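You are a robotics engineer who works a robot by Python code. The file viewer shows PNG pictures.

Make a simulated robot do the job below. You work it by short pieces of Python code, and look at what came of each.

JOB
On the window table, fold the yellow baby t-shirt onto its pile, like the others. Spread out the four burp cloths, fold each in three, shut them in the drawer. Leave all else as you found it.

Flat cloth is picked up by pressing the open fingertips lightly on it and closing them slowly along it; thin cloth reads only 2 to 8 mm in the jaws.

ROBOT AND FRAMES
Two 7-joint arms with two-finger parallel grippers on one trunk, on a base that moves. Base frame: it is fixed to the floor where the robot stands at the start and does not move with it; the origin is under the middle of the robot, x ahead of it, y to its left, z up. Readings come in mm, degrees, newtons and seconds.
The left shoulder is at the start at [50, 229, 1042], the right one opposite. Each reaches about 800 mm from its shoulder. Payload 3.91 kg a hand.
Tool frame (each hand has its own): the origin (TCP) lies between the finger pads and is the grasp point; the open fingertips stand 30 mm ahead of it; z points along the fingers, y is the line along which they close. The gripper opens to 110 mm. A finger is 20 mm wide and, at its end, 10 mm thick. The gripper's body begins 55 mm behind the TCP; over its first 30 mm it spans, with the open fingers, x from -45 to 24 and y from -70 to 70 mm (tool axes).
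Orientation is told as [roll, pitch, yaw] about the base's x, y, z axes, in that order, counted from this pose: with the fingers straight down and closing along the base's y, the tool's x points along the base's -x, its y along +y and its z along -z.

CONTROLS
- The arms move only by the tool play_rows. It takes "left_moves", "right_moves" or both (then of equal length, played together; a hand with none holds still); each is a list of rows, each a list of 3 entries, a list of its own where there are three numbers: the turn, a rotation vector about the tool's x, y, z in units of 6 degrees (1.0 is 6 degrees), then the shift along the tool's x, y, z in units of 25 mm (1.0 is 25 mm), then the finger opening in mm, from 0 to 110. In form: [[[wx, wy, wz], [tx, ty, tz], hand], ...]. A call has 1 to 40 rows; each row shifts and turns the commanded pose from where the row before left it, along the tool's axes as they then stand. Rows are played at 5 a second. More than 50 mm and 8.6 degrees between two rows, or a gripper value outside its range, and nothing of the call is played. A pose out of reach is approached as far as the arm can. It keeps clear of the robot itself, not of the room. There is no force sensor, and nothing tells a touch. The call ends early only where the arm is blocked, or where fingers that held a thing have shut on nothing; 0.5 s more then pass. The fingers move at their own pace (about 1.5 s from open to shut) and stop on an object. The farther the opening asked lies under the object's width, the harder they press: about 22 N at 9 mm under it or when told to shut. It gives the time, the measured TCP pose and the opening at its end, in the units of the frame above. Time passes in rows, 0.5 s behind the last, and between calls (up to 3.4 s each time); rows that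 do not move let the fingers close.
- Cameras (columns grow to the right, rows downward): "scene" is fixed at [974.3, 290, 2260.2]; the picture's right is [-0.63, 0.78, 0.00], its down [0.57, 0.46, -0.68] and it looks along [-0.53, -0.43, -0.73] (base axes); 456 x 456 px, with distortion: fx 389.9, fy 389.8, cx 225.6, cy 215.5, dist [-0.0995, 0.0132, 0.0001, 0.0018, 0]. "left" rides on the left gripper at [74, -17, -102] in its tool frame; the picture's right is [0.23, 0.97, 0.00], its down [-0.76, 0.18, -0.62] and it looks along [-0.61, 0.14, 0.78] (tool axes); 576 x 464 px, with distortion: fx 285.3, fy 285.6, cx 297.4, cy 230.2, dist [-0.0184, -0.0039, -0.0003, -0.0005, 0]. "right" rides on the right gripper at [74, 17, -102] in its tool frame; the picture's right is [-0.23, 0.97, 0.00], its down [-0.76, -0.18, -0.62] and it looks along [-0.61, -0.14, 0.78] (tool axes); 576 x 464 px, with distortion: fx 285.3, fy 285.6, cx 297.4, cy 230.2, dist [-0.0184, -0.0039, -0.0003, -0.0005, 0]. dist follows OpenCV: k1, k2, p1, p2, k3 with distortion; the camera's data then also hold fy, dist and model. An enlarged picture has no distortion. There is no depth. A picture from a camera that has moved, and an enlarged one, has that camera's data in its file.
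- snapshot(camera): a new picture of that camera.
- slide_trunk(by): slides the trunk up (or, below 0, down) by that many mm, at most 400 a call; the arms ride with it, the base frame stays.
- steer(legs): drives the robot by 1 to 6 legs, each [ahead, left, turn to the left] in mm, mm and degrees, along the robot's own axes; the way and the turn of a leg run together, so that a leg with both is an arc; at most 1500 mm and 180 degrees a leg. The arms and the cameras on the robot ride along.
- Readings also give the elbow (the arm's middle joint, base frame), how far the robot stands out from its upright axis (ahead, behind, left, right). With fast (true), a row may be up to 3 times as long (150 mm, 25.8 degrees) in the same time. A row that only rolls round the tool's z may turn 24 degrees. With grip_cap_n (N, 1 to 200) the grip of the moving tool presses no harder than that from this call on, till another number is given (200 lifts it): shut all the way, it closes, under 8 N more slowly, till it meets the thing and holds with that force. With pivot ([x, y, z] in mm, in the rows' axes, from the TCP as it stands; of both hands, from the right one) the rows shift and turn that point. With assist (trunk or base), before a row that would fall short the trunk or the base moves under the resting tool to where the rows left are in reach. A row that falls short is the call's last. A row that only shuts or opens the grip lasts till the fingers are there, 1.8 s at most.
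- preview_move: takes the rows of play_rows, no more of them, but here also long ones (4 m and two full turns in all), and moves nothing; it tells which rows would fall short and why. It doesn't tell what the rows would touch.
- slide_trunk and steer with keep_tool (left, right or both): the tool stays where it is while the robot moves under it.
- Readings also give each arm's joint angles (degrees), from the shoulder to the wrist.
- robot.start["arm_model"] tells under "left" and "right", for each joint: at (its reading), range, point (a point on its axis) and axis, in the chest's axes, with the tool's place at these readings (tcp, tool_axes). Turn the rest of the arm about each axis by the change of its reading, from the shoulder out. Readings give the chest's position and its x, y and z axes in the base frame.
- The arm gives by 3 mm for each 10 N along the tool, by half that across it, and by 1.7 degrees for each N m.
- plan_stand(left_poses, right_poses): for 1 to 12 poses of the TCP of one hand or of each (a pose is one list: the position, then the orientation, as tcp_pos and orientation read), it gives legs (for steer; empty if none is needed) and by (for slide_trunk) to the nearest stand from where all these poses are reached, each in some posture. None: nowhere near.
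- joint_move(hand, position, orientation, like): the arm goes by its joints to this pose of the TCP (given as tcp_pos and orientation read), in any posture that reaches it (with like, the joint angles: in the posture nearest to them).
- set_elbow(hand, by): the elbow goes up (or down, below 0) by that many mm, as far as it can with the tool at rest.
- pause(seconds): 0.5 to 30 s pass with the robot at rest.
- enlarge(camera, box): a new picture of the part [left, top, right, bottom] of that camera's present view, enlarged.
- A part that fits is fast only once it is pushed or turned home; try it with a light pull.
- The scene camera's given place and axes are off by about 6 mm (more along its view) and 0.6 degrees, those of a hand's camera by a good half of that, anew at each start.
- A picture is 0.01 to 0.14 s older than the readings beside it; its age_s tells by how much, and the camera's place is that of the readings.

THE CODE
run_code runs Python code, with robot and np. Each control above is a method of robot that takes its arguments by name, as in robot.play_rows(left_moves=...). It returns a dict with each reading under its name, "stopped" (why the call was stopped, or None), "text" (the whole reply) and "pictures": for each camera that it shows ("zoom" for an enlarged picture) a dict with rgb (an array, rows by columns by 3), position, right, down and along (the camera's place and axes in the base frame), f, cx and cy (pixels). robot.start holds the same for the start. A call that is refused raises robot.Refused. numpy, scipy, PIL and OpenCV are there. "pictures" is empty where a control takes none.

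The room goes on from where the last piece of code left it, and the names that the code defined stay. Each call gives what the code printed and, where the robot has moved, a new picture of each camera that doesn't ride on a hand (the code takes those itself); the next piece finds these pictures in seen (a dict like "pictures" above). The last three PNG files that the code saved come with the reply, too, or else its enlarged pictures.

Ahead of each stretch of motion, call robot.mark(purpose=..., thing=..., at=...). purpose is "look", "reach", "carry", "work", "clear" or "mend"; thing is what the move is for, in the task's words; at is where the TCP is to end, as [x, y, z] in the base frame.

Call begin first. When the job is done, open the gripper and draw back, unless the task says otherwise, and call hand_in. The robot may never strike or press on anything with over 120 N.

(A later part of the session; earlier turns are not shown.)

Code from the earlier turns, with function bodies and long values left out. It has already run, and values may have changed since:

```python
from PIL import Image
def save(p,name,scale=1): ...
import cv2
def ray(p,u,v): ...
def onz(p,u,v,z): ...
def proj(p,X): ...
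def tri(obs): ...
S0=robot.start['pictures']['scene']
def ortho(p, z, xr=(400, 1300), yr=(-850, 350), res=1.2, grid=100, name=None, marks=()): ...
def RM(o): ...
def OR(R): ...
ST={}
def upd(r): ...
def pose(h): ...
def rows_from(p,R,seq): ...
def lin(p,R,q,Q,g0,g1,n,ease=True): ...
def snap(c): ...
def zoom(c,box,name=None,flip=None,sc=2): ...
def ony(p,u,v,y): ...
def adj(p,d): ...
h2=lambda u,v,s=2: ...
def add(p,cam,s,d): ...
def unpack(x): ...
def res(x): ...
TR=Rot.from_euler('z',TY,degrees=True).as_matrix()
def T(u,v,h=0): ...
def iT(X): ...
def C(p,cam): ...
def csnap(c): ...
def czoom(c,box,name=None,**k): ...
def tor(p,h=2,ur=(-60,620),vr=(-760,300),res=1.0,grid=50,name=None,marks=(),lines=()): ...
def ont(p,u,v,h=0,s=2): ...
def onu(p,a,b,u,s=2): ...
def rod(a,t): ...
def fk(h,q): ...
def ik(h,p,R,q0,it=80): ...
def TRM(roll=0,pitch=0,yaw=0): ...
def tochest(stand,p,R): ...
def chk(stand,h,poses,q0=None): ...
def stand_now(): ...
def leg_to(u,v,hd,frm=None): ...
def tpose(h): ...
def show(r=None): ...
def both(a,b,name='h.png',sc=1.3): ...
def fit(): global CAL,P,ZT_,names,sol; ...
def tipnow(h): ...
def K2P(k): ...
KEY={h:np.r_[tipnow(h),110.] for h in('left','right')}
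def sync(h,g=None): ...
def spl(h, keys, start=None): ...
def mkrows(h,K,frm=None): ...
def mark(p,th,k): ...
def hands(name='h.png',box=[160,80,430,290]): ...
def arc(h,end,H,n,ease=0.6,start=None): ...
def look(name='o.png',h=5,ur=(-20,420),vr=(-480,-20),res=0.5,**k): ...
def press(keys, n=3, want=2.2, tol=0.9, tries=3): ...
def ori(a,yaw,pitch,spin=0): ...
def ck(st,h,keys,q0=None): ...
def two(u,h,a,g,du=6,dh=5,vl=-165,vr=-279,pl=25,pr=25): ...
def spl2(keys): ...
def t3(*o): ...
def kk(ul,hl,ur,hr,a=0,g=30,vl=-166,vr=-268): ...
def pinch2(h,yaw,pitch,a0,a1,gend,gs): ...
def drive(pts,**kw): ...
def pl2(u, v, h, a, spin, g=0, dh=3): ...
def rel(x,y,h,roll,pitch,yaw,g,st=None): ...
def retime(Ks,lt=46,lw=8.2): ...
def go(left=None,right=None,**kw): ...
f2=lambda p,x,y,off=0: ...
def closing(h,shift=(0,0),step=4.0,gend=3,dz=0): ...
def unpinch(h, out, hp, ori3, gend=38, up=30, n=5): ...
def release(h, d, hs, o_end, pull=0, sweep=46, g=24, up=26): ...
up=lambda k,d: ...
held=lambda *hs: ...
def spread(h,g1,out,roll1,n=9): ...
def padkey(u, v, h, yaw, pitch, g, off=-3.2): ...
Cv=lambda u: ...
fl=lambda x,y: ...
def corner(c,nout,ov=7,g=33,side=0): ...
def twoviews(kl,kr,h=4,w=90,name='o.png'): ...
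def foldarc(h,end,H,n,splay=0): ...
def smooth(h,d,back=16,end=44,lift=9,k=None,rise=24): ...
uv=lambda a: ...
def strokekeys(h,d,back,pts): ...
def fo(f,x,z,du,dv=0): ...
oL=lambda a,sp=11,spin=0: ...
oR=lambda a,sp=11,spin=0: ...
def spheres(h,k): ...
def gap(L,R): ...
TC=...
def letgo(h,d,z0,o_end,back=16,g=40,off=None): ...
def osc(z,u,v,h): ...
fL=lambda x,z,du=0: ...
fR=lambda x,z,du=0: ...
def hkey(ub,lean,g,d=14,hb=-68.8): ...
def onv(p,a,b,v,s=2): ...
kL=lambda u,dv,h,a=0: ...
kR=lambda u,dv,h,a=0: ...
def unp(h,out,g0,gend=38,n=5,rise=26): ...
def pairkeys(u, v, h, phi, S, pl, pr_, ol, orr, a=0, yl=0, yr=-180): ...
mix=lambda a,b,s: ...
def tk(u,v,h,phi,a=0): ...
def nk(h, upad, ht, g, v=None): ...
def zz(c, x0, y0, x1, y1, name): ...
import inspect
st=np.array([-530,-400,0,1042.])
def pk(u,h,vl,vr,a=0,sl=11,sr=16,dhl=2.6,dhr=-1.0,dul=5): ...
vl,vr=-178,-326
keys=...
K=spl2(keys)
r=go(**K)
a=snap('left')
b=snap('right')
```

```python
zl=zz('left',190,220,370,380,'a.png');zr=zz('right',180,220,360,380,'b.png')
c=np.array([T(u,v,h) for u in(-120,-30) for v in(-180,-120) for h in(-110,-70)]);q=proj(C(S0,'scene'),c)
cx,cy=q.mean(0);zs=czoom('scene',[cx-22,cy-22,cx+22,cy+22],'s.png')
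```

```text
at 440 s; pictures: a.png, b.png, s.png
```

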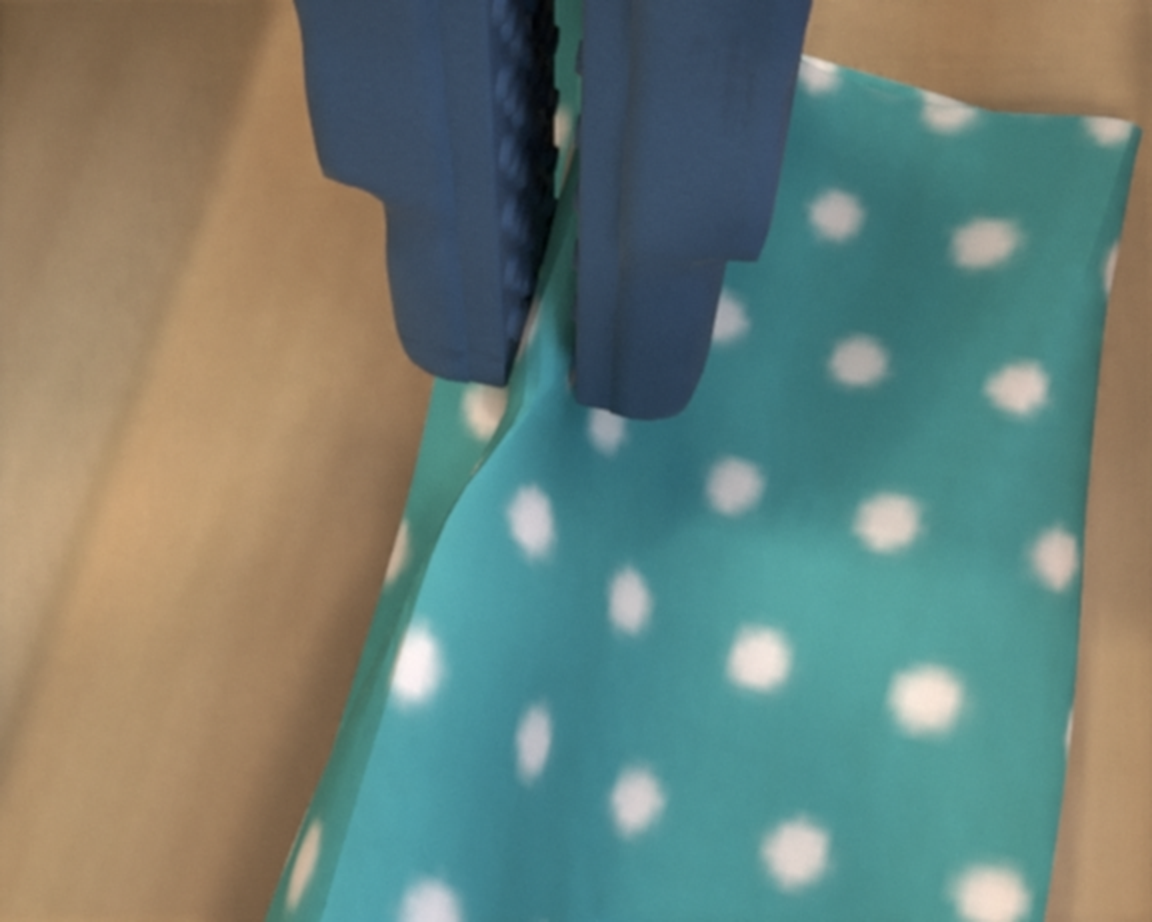

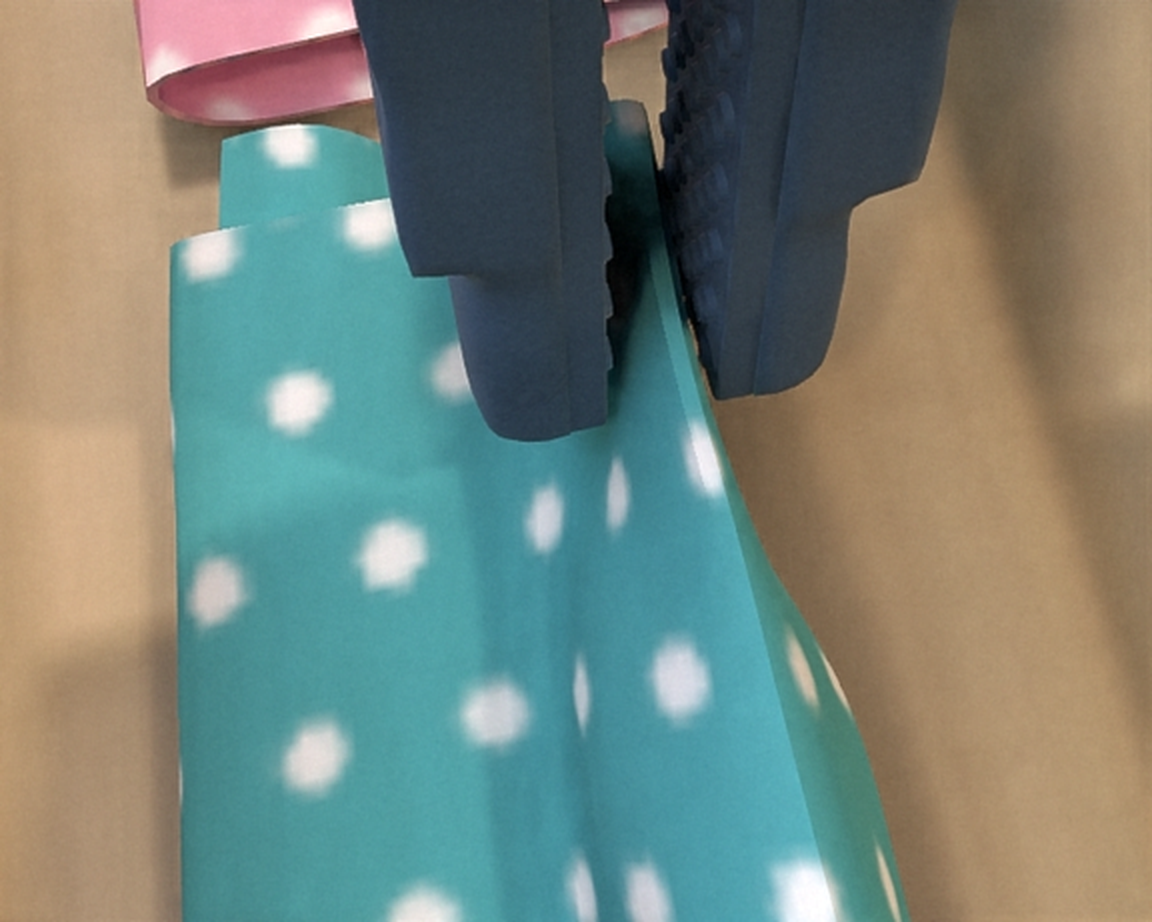

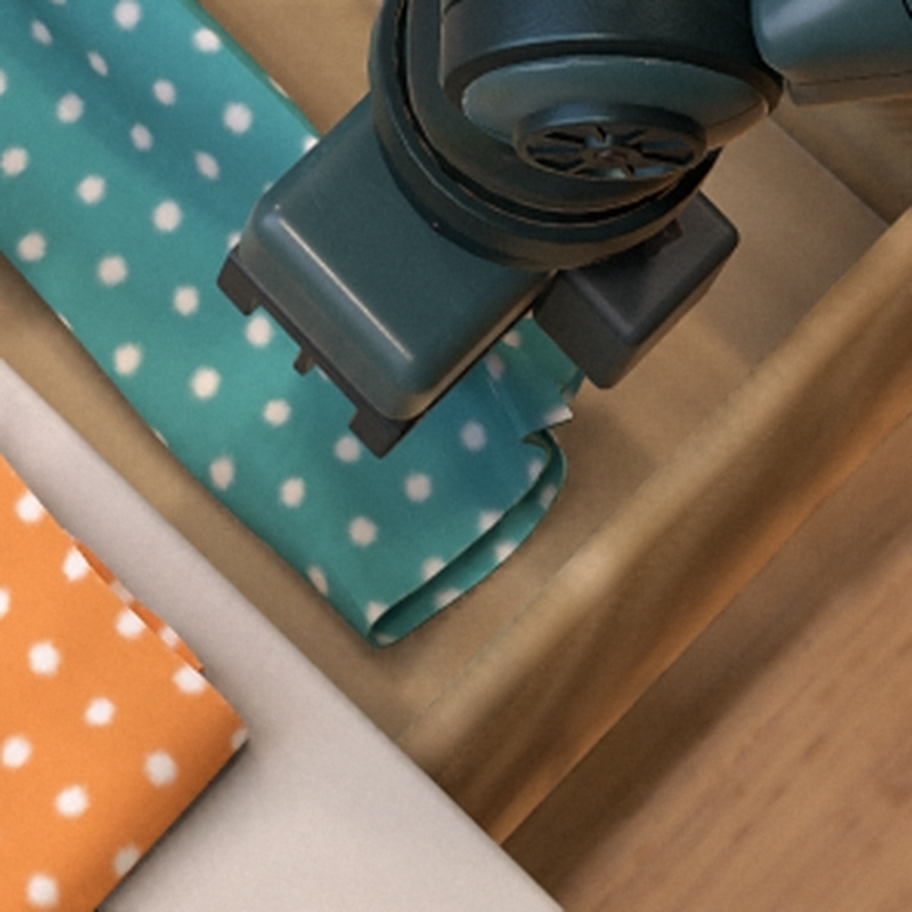

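```python
k1=(pk(-95,-93,vl,vr)[0],pk(-98,-93,vl,vr)[1]);k2=(pk(-91,-100,vl,vr)[0],pk(-92,-100,vl,vr)[1]);k3=(pk(-87,-106.5,vl,vr)[0],pk(-86,-106,vl,vr)[1])
K=spl2([(2,k1),(2,k2),(2,k3)])
mark('mend',TC,K['left'][-1])
r=go(**K)
zl=zz('left',190,220,370,380,'a.png');zr=zz('right',180,220,360,380,'b.png')
```

```text
left 6 rows, max step 4.8 0
right 6 rows, max step 5.3 0
left tip [ -81.1 -179.8  -99.3   -0.1   11.4   90. ] err [ 0.9 -1.8  4.6 -0.1  0.4 -0. ] g 7.2
right tip [ -85.3 -325.  -104.    -0.    16.1  -90. ] err [ 0.7  1.   3.  -0.   0.1 -0. ] g 8.2
at 442 s; pictures: scene, a.png, b.png
```

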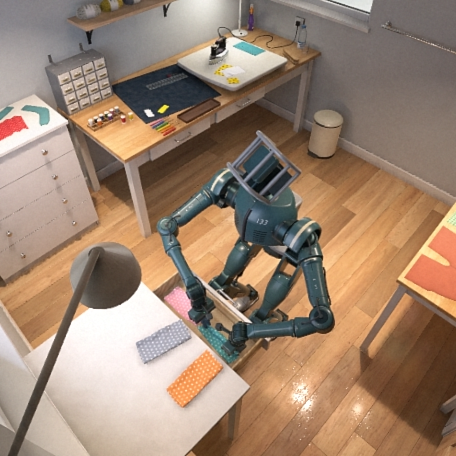

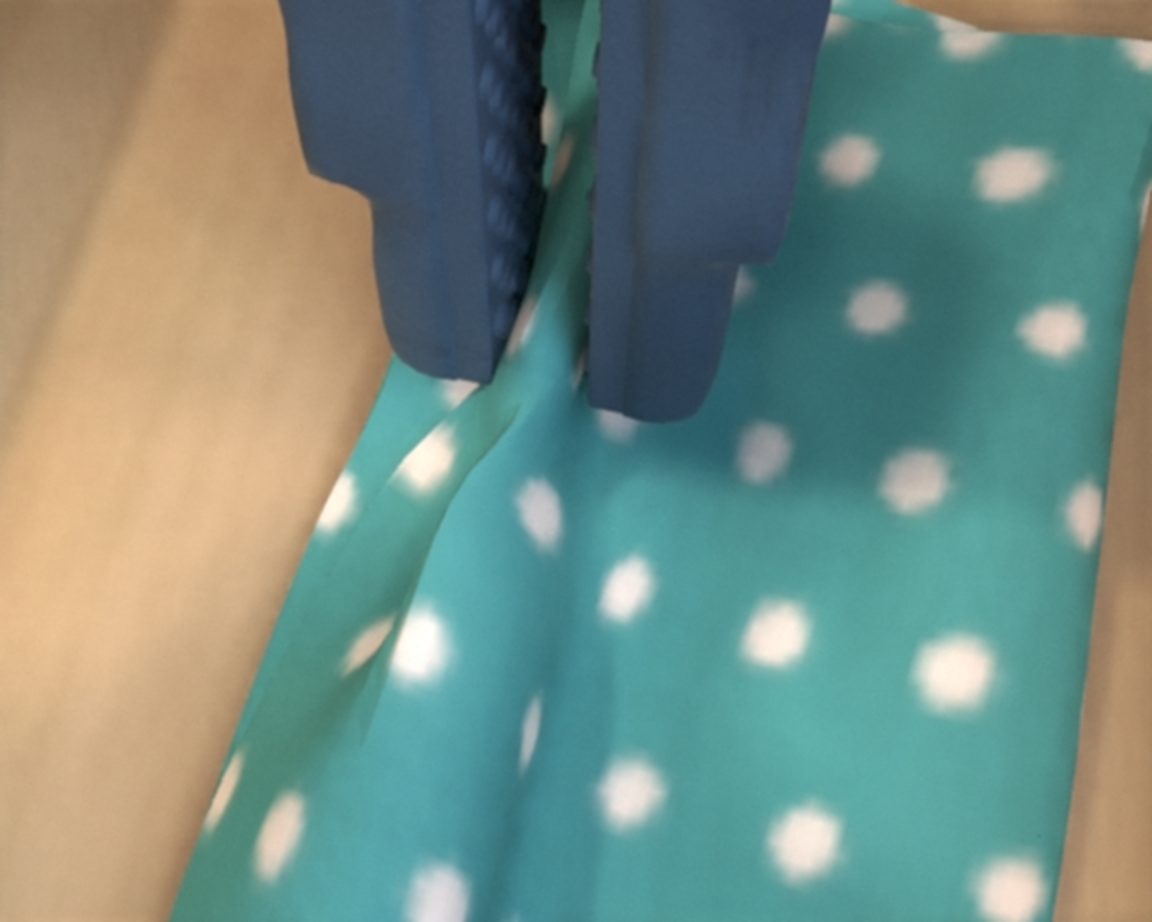

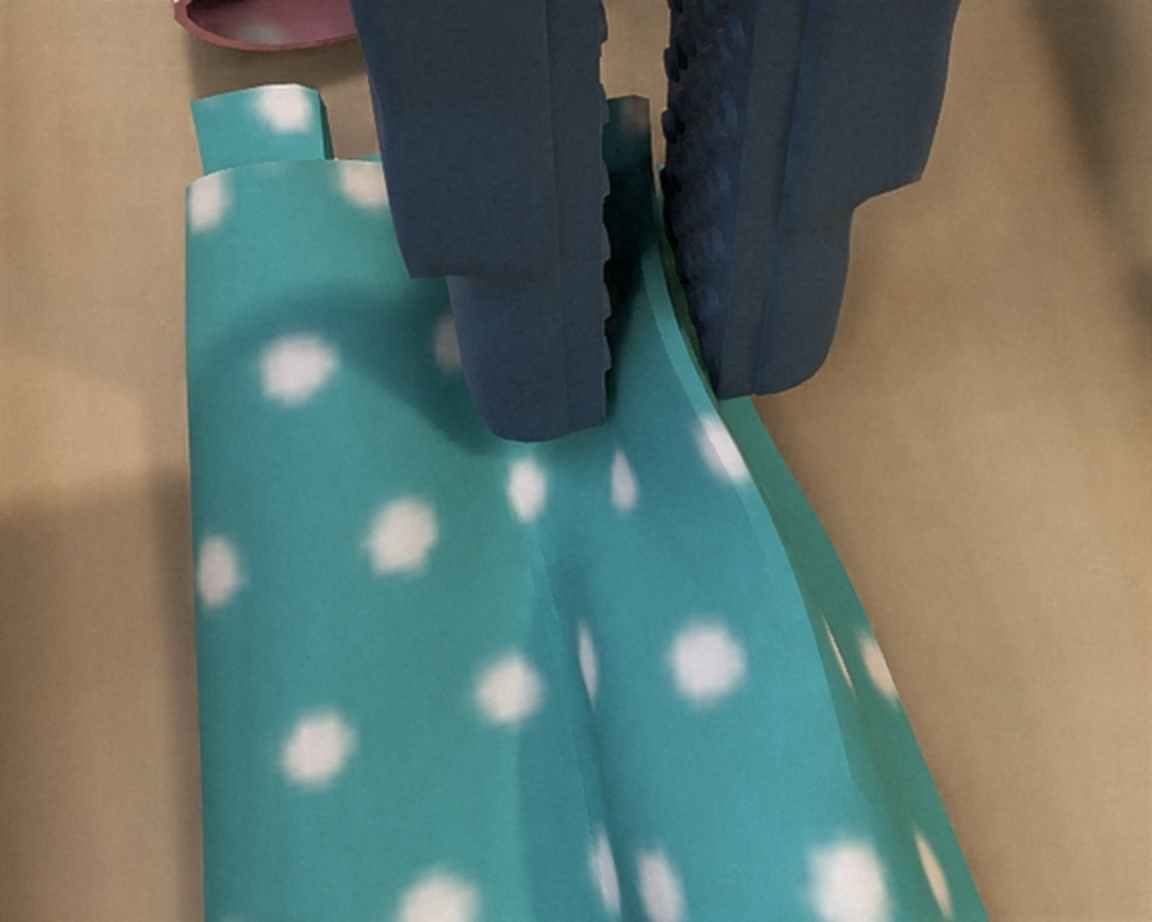

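```python
L=unp('left',(-1,0),7,gend=40,n=6);R=unp('right',(-1,0),8,gend=44,n=6)
L[1:8,2]-=np.linspace(0,1.3,7);R[1:8,2]-=np.linspace(0.3,1.0,7)
print(L.round(1));print(R.round(1))
mark('mend',TC,L[-1])
r=go(left=L,right=R)
a=snap('left');b=snap('right');both(a,b,'h.png',1.5)
z=look('o.png',-103,ur=(-220,20),vr=(-600,-80),res=0.5)
```

```text
[[ -85.  -178.  -103.9   -0.    11.    90.     0. ]
 [ -87.7 -178.  -103.9   -0.    11.    90.    13. ]
 [ -90.4 -178.  -104.1   -0.    11.    90.    18.4]
 [ -93.1 -178.  -104.3   -0.    11.    90.    23.8]
 [ -95.8 -178.  -104.6   -0.    11.    90.    29.2]
 [ -98.5 -178.  -104.8   -0.    11.    90.    34.6]
 [ -98.5 -178.  -105.    -0.    11.    90.    40. ]
 [ -98.5 -178.  -105.2   -0.    11.    90.    40. ]
 [ -98.5 -178.   -96.1   -0.    11.    90.    40. ]
 [ -98.5 -178.   -77.9   -0.    11.    90.    40. ]]
[[ -88.5 -326.  -107.     0.    16.   -90.     0. ]
 [ -91.6 -326.  -107.3    0.    16.   -90.    13. ]
 [ -94.7 -326.  -107.4    0.    16.   -90.    19.2]
 [ -97.8 -326.  -107.5    0.    16.   -90.    25.4]
 [-100.9 -326.  -107.6    0.    16.   -90.    31.6]
 [-104.  -326.  -107.8    0.    16.   -90.    37.8]
 [-104.  -326.  -107.9    0.    16.   -90.    44. ]
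 [-104.  -326.  -108.     0.    16.   -90.    44. ]
 [-104.  -326.   -99.2    0.    16.   -90.    44. ]
 [-104.  -326.   -81.     0.    16.   -90.    44. ]]
left 10 rows, max step 18.2 0
right 10 rows, max step 18.2 0
left tip [ -98.1 -178.2  -77.9    0.1   10.8   90. ] err [ 0.4 -0.2  0.   0.1 -0.2 -0. ] g 40.3
right tip [-103.3 -325.7  -80.7    0.    16.   -89.9] err [0.7 0.3 0.3 0.  0.  0.1] g 44.2
at 444 s; pictures: scene, h.png, o.png
```

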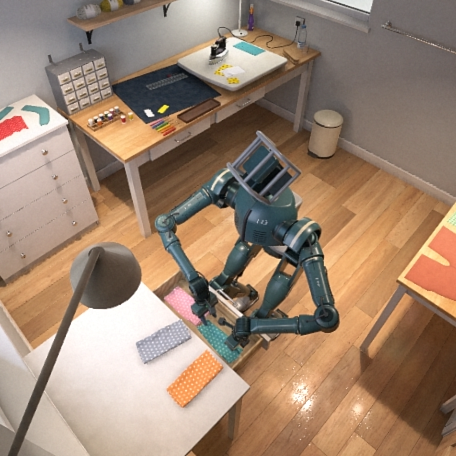

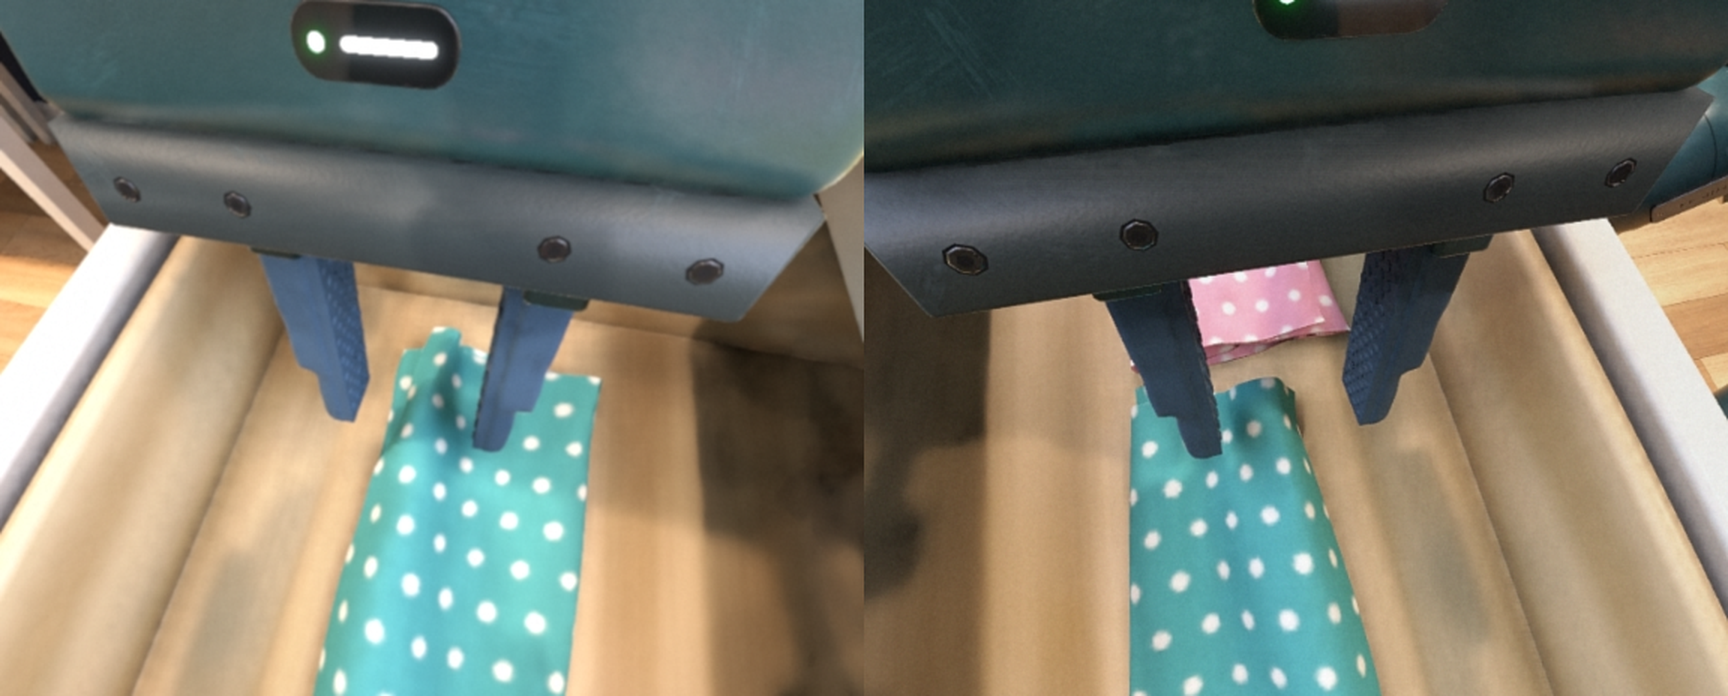

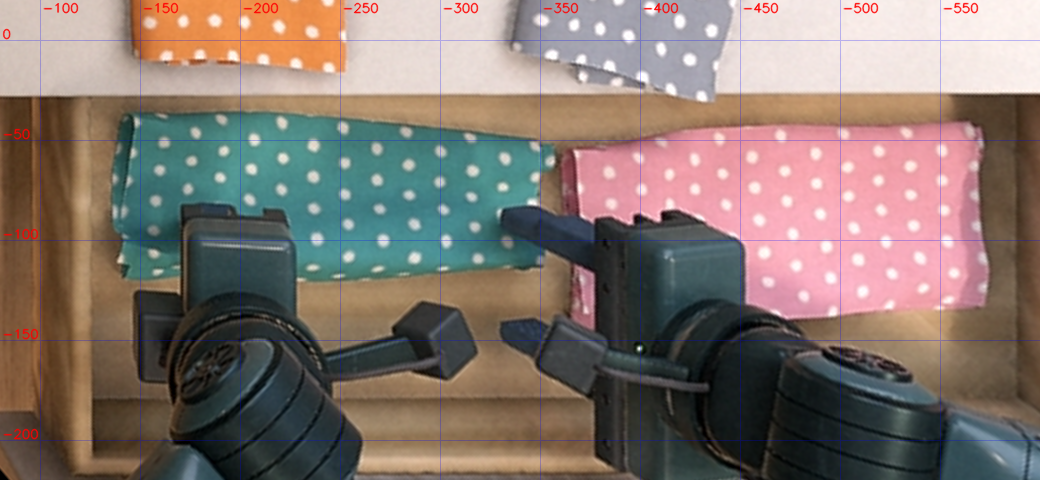

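```python
zl=zz('left',190,200,430,400,'a.png');zr=zz('right',150,200,370,390,'b.png')
c=np.array([T(u,v,h) for u in(-120,-30) for v in(-380,-120) for h in(-110,-70)]);q=proj(C(S0,'scene'),c)
cx,cy=q.mean(0);zs=czoom('scene',[cx-34,cy-34,cx+34,cy+34],'s.png')
```

```text
at 444 s; pictures: a.png, b.png, s.png
```

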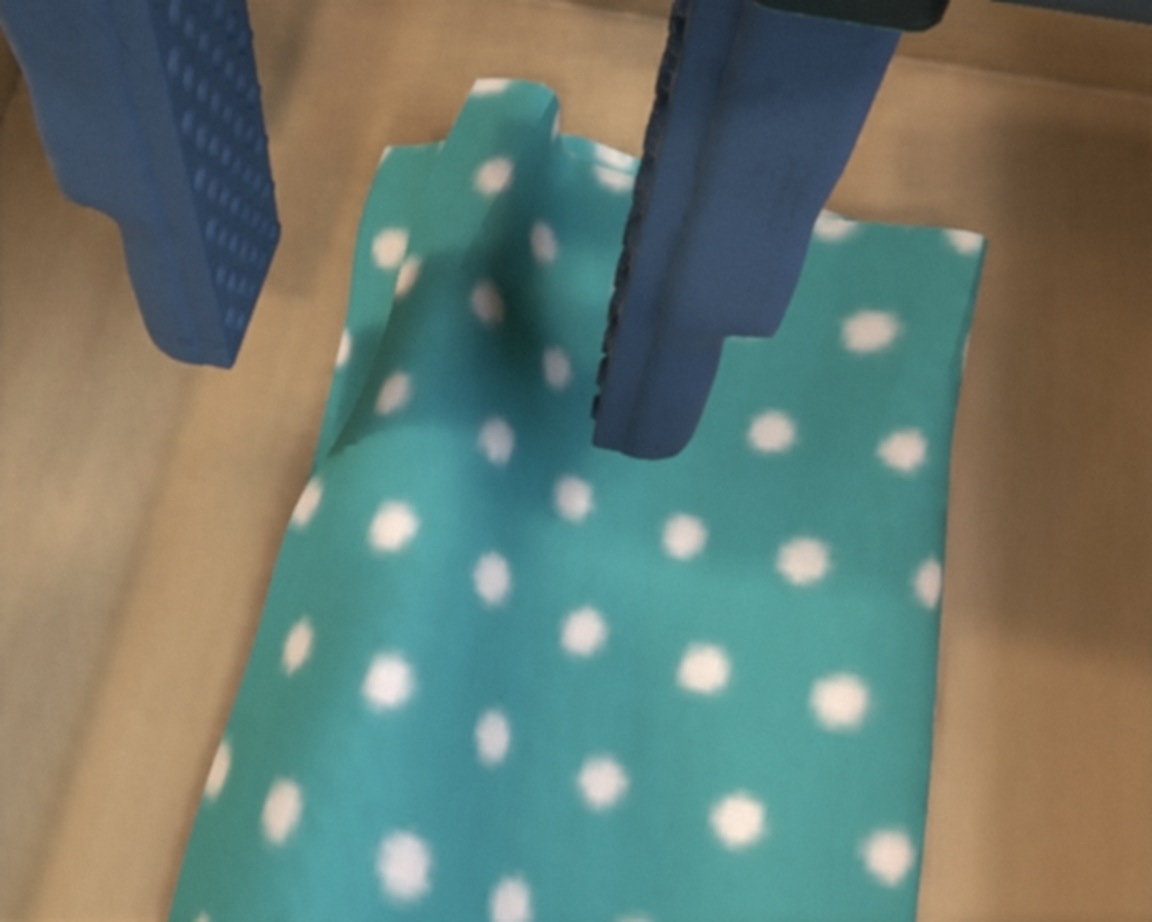

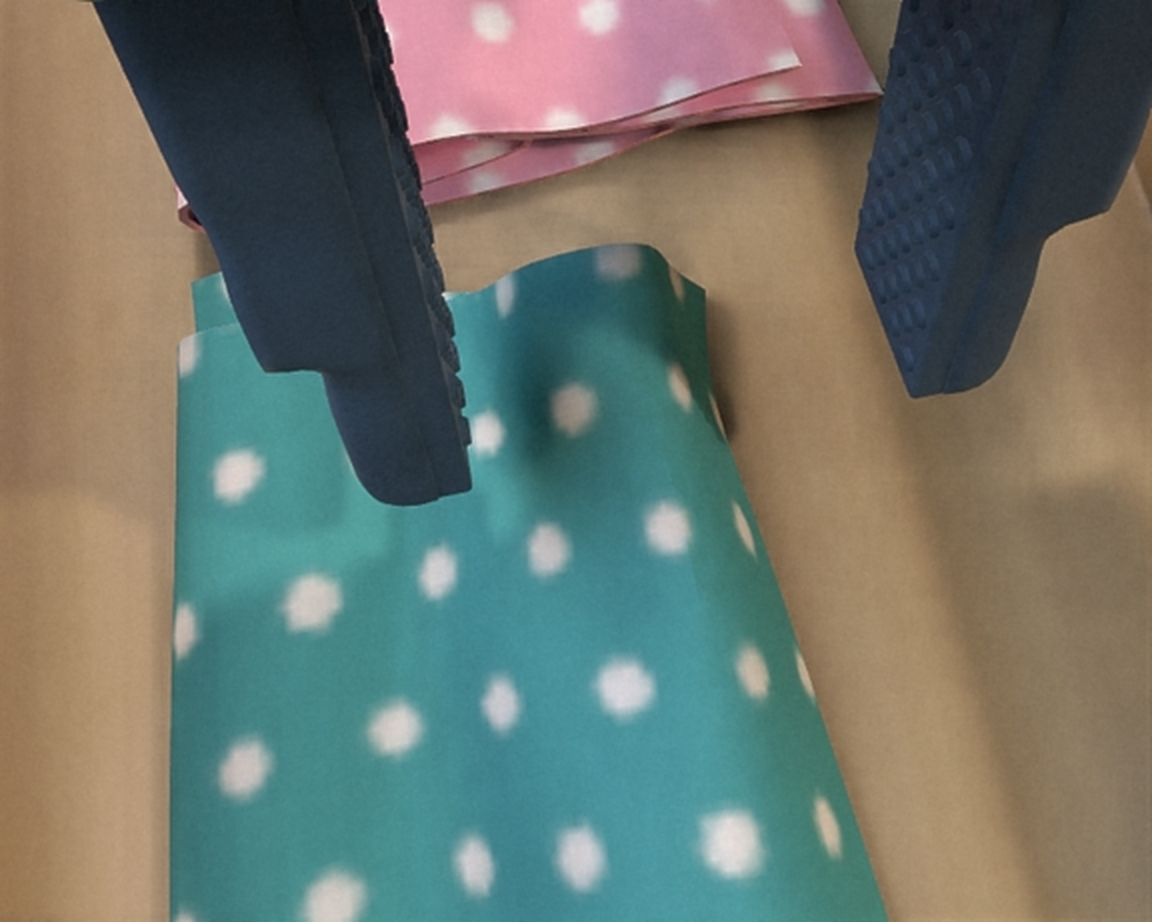

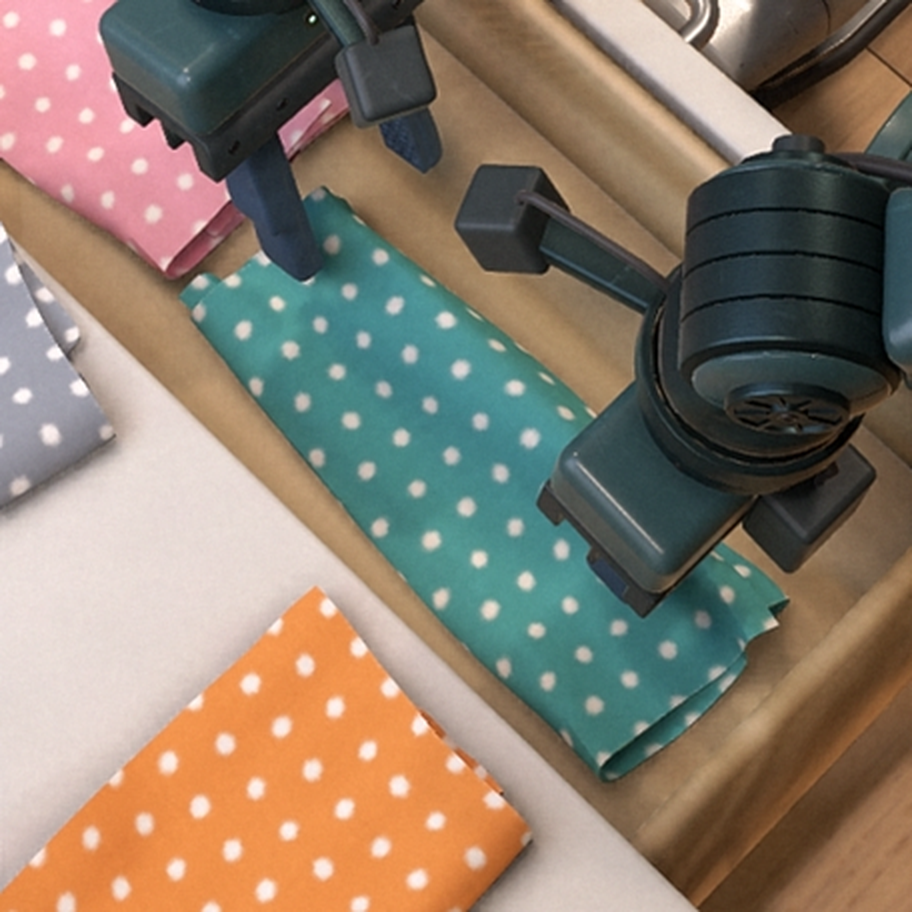

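```python
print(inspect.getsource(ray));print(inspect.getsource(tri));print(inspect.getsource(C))
def dots(p,amin=6,amax=3000):
    im=p['rgb'].astype(np.float32);r=im[...,0];g=im[...,1]
    teal=((g-r)>25).astype(np.uint8);reg=cv2.morphologyEx(teal,cv2.MORPH_CLOSE,np.ones((25,25),np.uint8))
    m=((r>0.72*g)&(reg>0)&(g>70)).astype(np.uint8)
    n,l,s,c=cv2.connectedComponentsWithStats(m)
    return np.array([c[i] for i in range(1,n) if amin<s[i,4]<amax])
def rays(p,D):
    return iT(p['position']),np.array([np.ravel(ray(p,x,y))@TR for x,y in D])
def match(p1,p2,hr=(-108,-74),tol=2.5):
    o1,r1=rays(p1,dots(p1));o2,r2=rays(p2,dots(p2));out=[]
    for i,a in enumerate(r1):
        for j,b in enumerate(r2):
            t=np.linalg.lstsq(np.stack([a,-b],1),o2-o1,rcond=None)[0];x1=o1+a*t[0];x2=o2+b*t[1];e=np.linalg.norm(x1-x2)
            if e<tol and hr[0]<x1[2]<hr[1]: out.append([*x1,e,i,j])
    return np.array(out)
pr=C(snap('right'),'right');pl=C(snap('left'),'left')
import matplotlib
```

```text
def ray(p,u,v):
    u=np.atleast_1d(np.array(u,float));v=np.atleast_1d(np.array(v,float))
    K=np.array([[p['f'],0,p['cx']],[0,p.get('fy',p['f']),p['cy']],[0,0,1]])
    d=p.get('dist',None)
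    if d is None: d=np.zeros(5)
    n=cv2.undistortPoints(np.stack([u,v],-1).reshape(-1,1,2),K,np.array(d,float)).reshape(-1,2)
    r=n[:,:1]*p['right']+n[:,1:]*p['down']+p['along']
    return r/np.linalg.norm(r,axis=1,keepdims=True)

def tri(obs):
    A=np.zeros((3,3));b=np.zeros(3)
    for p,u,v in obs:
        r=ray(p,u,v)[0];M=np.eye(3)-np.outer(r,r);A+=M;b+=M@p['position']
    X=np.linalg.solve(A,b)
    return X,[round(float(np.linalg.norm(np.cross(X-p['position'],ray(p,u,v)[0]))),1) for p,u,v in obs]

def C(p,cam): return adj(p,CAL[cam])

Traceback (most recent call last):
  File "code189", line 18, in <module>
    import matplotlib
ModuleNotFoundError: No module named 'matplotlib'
at 444 s; pictures: none, as the robot has not moved
```

```python
zr2=zz('right',150,200,400,463,None);zl2=zz('left',180,200,430,463,None)
for nm,p in(('r',zr2),('l',zl2)):
    M=match(p,zs,hr=(-106,-76),tol=3.0);M=M[np.argsort(M[:,1])]
    print(nm);print(M.round(1))
ims=[tor(p,h,ur=(-150,-20),vr=(-370,-120),res=0.4,grid=20) for p in(zr2,zl2,zs) for h in(-100,)]
Image.fromarray(np.vstack(ims)).save('o.png')
```

```text
r
[[ -56.9 -349.   -90.8    0.2   44.     5. ]
 [ -51.8 -344.3  -96.7    0.1   40.    13. ]
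 [-102.2 -340.2  -82.9    0.5   45.     1. ]
 [ -56.1 -327.1  -92.2    0.8   34.    17. ]
 [ -84.  -327.   -96.1    0.5   36.     8. ]
 [ -69.2 -324.9  -88.4    0.4   35.    11. ]
 [ -94.  -324.5  -81.     0.3   37.     2. ]
 [ -76.2 -312.5  -95.6    0.1   29.    16. ]
 [ -47.8 -312.4  -98.     0.3   27.    25. ]
 [ -62.5 -311.9  -93.1    0.4   28.    20. ]
 [ -88.7 -311.5  -87.9    0.1   31.     9. ]
 [-101.1 -309.9  -79.2    0.4   33.     3. ]
 [ -69.1 -297.5  -97.2    0.2   22.    23. ]
 [ -81.  -297.3  -91.4    0.2   23.    18. ]
 [ -53.3 -296.9  -95.1    0.1   21.    28. ]
 [ -93.8 -295.9  -83.5    0.5   24.    12. ]
 [-113.5 -295.3  -95.3    2.1   26.    10. ]
 [-107.7 -294.6  -88.6    1.9   25.    10. ]
 [-106.5 -294.5  -79.2    0.5   25.     7. ]
 [ -75.4 -282.4  -97.2    0.6   18.    27. ]
 [ -60.6 -282.1  -97.4    0.3   16.    32. ]
 [ -45.1 -281.6  -99.6    0.2   15.    37. ]
 [ -86.4 -281.4  -86.9    0.7   17.    21. ]
 [-101.  -279.8  -82.     1.1   19.    14. ]
 [ -68.5 -267.4 -100.     0.6    9.    34. ]
 [ -80.9 -266.7  -93.8    0.9   11.    29. ]
 [ -52.5 -266.5  -98.     0.3    7.    39. ]
 [ -93.3 -265.3  -84.9    1.1   10.    22. ]
 [-107.8 -263.6  -87.     1.4   12.    19. ]
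 [ -46.5 -261.5  -80.8    1.5    4.    39. ]
 [ -49.2 -258.   -79.5    2.8    1.    39. ]
 [ -64.  -257.3  -76.5    2.8    0.    34. ]
 [ -42.9 -252.4 -103.4    1.6    1.    44. ]
 [ -60.1 -251.5 -100.2    0.8    0.    42. ]
 [ -75.3 -251.5  -99.9    1.     5.    36. ]
 [ -87.2 -250.1  -90.8    1.1    3.    33. ]
 [-101.  -248.3  -85.2    1.5    2.    26. ]
 [-113.4 -246.4  -94.3    1.9    6.    24. ]]
l
[[-108.5 -260.2  -81.8    1.6    4.    19. ]
 [ -56.5 -249.6  -89.     2.3    3.    42. ]
 [ -40.  -249.5  -91.8    2.     0.    44. ]
 [ -71.  -249.3  -87.1    2.8    5.    36. ]
 [ -47.8 -235.3  -91.8    2.9    9.    46. ]
 [-110.4 -231.5  -90.2    0.9   18.    31. ]
 [-107.8 -227.5  -78.7    2.2   19.    31. ]
 [ -93.3 -217.   -77.7    2.1   22.    38. ]
 [-109.  -153.3  -85.1    0.9   47.    50. ]
 [ -87.5 -149.2  -76.9    0.6   48.    56. ]
 [ -88.7 -136.4 -100.2    0.5   48.    67. ]]
at 444 s; pictures: o.png
```

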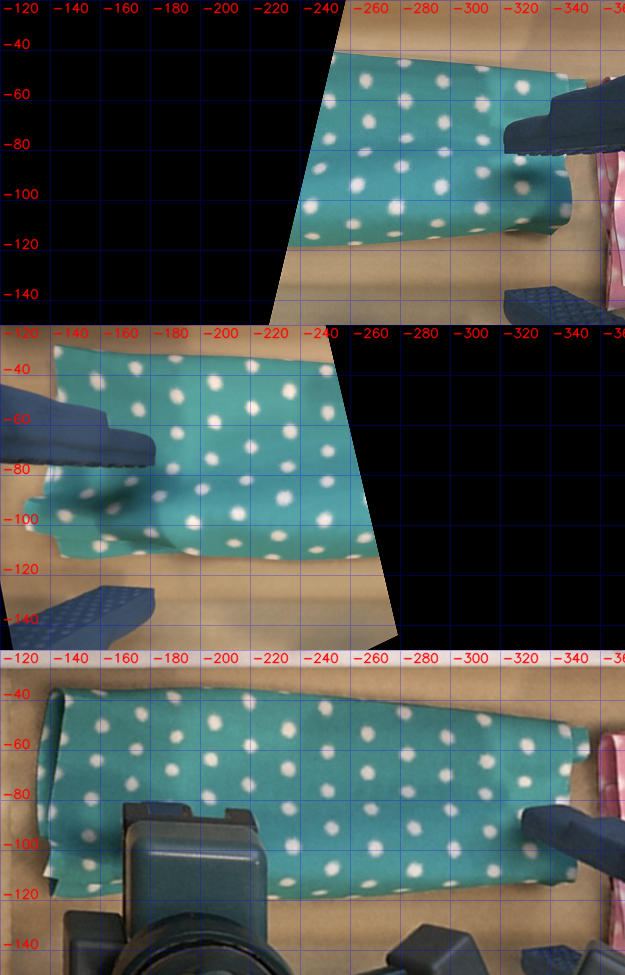

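```python
kl=KEY['left'].copy();kr=KEY['right'].copy()
KL=[(2,[-99,-182,-52,0,9,84,48]),(7,[-106,-240,-42,0,2,22,100]),(4,[-106,-257,-66,0,0,0,110])]
KR=[(2,[-106,-340,-45,0,15,-90,44]),(6,[-150,-450,8,0,8,-90,56]),(5,[-194,-470,12,0,4,-90,60])]
L=spl('left',KL);R=spl('right',KR);print(gap(L,R))
ck(stand_now(),'left',[k for _,k in KL]+[[-92,-257,-104,0,0,0,110],[-128,-257,-104,0,0,0,110]])
mark('mend',TC,L[-1])
r=go(left=L,right=R)
a=C(snap('left'),'left');Image.fromarray(a['rgb'][::-1,::-1]).resize((1152,928),Image.LANCZOS).save('a.png')
z=look('o.png',-103,ur=(-220,20),vr=(-600,-80),res=0.5)
```

```text
[-4 -2  4 14 27 41 54 61 65 70 74 74 74]
   left [ -99. -182.  -52.    0.    9.   84.] err 0 [ 81  55 -96 107 -92  72 -45] wrist [434. 249. -94.] elb [241. 472. -31.]
   left [-106. -240.  -42.    0.    2.   22.] err 0 [ 85  42 -99 107 -95  80 -92] wrist [430. 160. -81.] elb [293. 421. -24.]
   left [-106. -257.  -66.    0.    0.    0.] err 0 [  83   38 -101  106 -100   77 -110] wrist [ 423.  140. -105.] elb [303. 406. -33.]
   left [ -92. -257. -104.    0.    0.    0.] err 0 [  80   36 -103  100 -102   73 -113] wrist [ 437.  140. -143.] elb [307. 395. -51.]
   left [-128. -257. -104.    0.    0.    0.] err 0 [  79   39 -104  108 -105   73 -107] wrist [ 401.  140. -143.] elb [299. 407. -51.]
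left 14 rows, max step 14.2 8.2
right 14 rows, max step 23.6 1.1
left tip [-105.6 -257.   -65.9   -0.2    0.    -0.2] err [ 0.4 -0.   0.1 -0.2  0.  -0.2] g 109.9
right tip [-192.8 -469.3   12.2    0.     4.1  -90.1] err [ 1.2  0.7  0.2  0.   0.1 -0.1] g 58.6
at 448 s; pictures: scene, a.png, o.png
```

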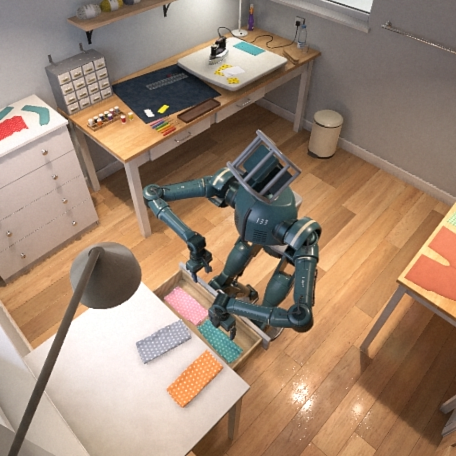

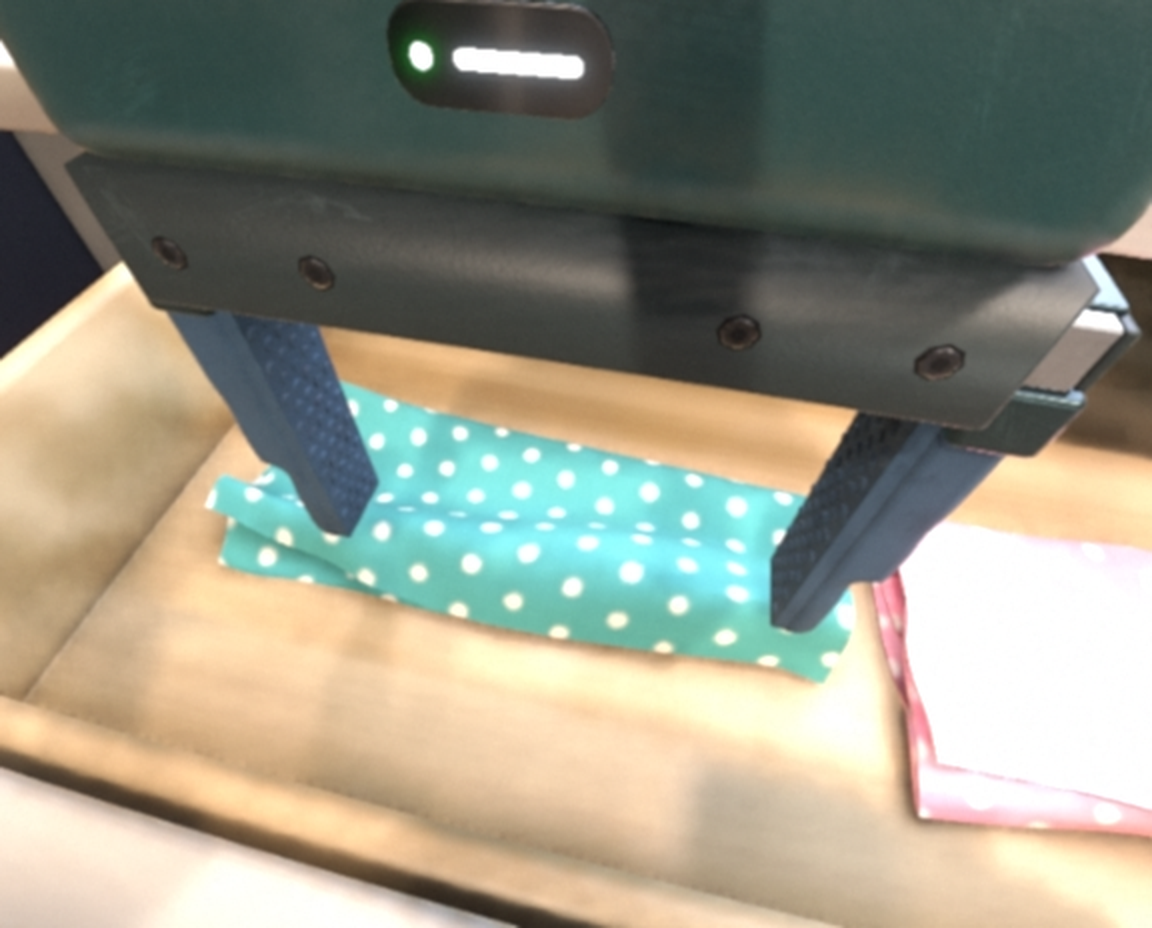

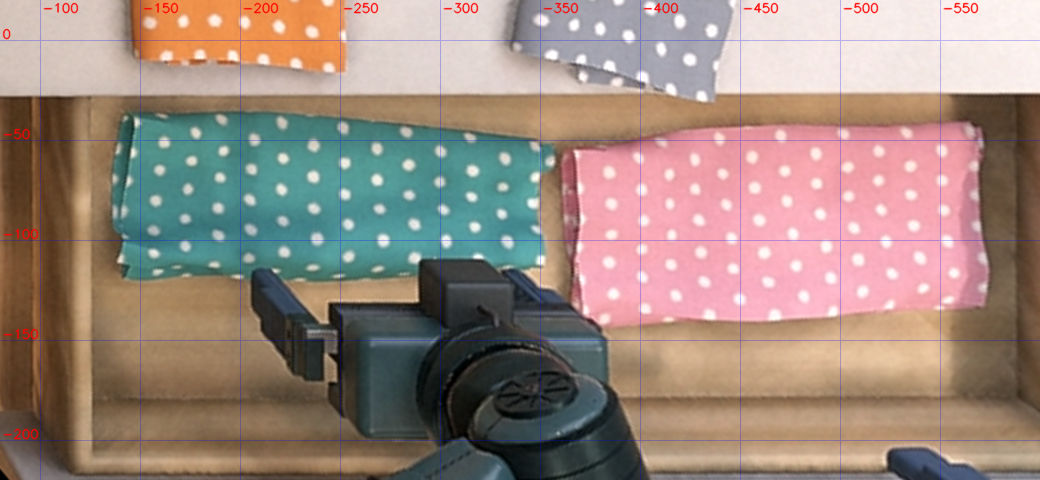

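```python
za=zz('left',90,170,470,380,None)
im=[tor(za,h,ur=(-160,-20),vr=(-400,-110),res=0.35,grid=20) for h in(-105,-82)]
Image.fromarray(np.vstack(im)).save('o.png')
```

```text
at 448 s; pictures: o.png
```

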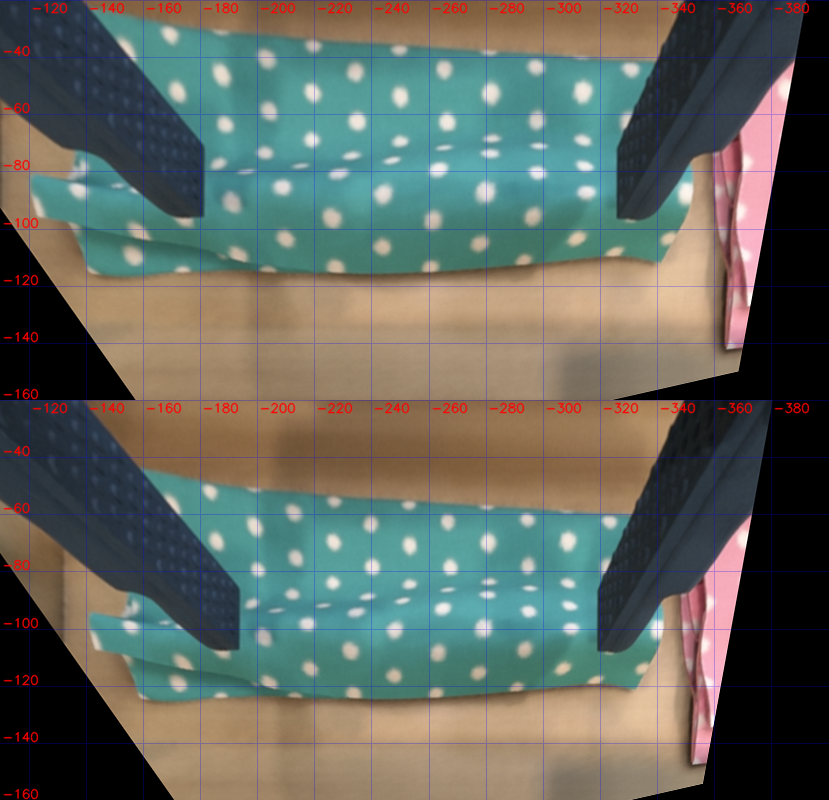

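```python
kk=lambda u,h:[u,-257,h,0,0,0,110]
mark('mend',TC,kk(-95,-104))
r=go(left=spl('left',[(2,kk(-106,-77)),(2,kk(-101,-84)),(2,kk(-97,-93)),(3,kk(-95.5,-104.5))]))
za=zz('left',90,170,470,380,'a.png')
```

```text
left 9 rows, max step 6.6 0
left tip [ -95.2 -256.8 -103.4   -0.1   -0.1   -0.1] err [ 0.3  0.2  1.1 -0.1 -0.1 -0.1] g 109.9
at 450 s; pictures: scene, a.png
```

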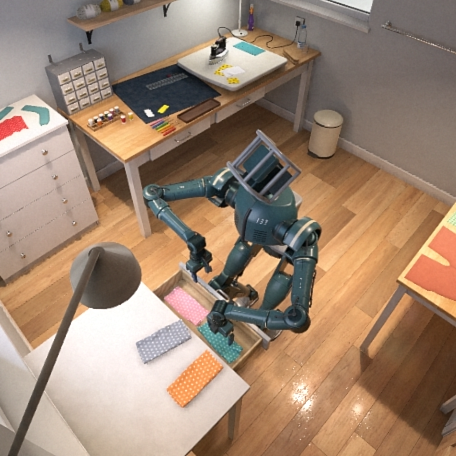

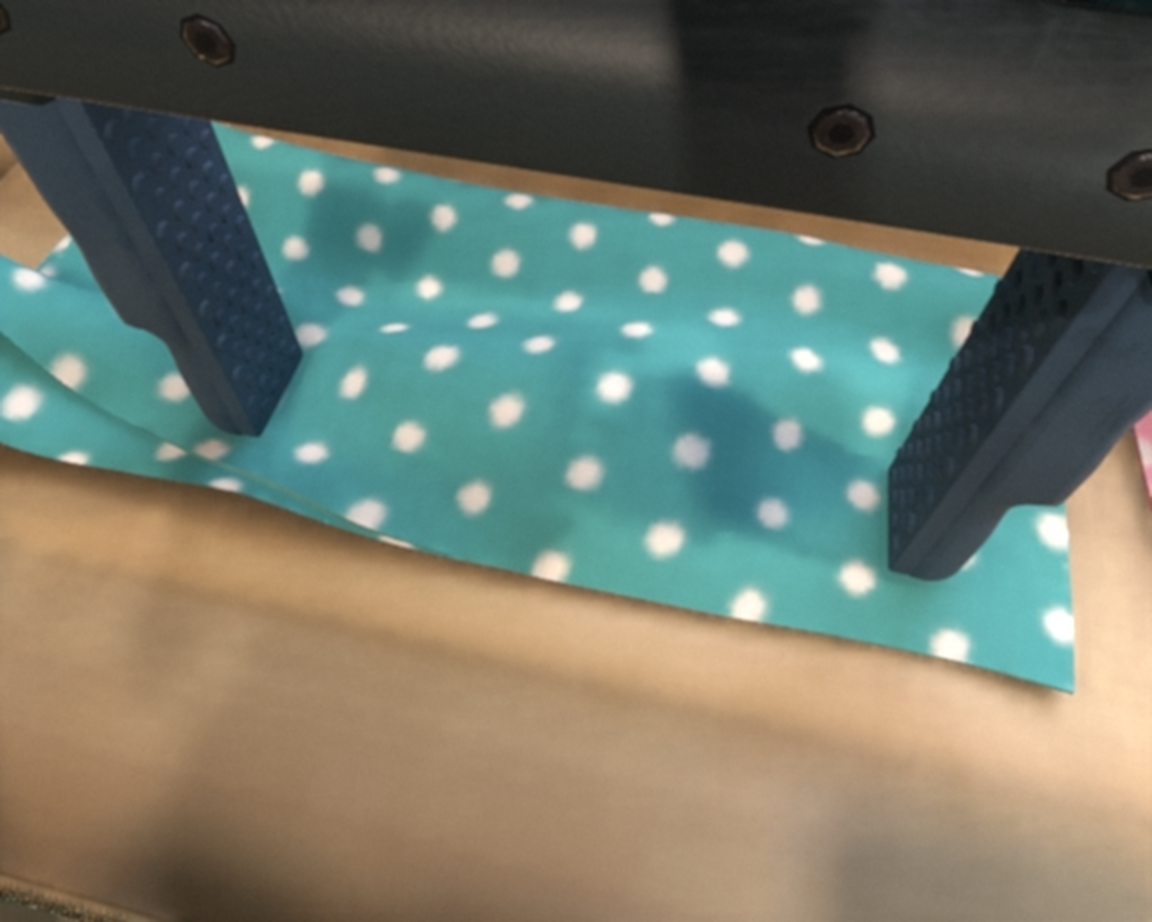

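```python
mark('mend',TC,kk(-120,-70))
r=go(left=spl('left',[(1,kk(-97,-105.6)),(4,kk(-119.5,-105.8)),(1,kk(-120,-103)),(3,kk(-121,-62))]))
za=zz('left',90,170,470,380,'a.png')
z=look('o.png',-103,ur=(-220,20),vr=(-600,-80),res=0.5)
im=[tor(za,h,ur=(-160,-10),vr=(-400,-110),res=0.35,grid=20) for h in(-102,)]
Image.fromarray(np.vstack(im)).save('b.png')
```

```text
left 9 rows, max step 18.8 0
left tip [-120.3 -257.1  -60.8   -0.2   -0.1   -0.1] err [ 0.7 -0.1  1.2 -0.2 -0.1 -0.1] g 109.9
at 452 s; pictures: scene, a.png, o.png, b.png
```

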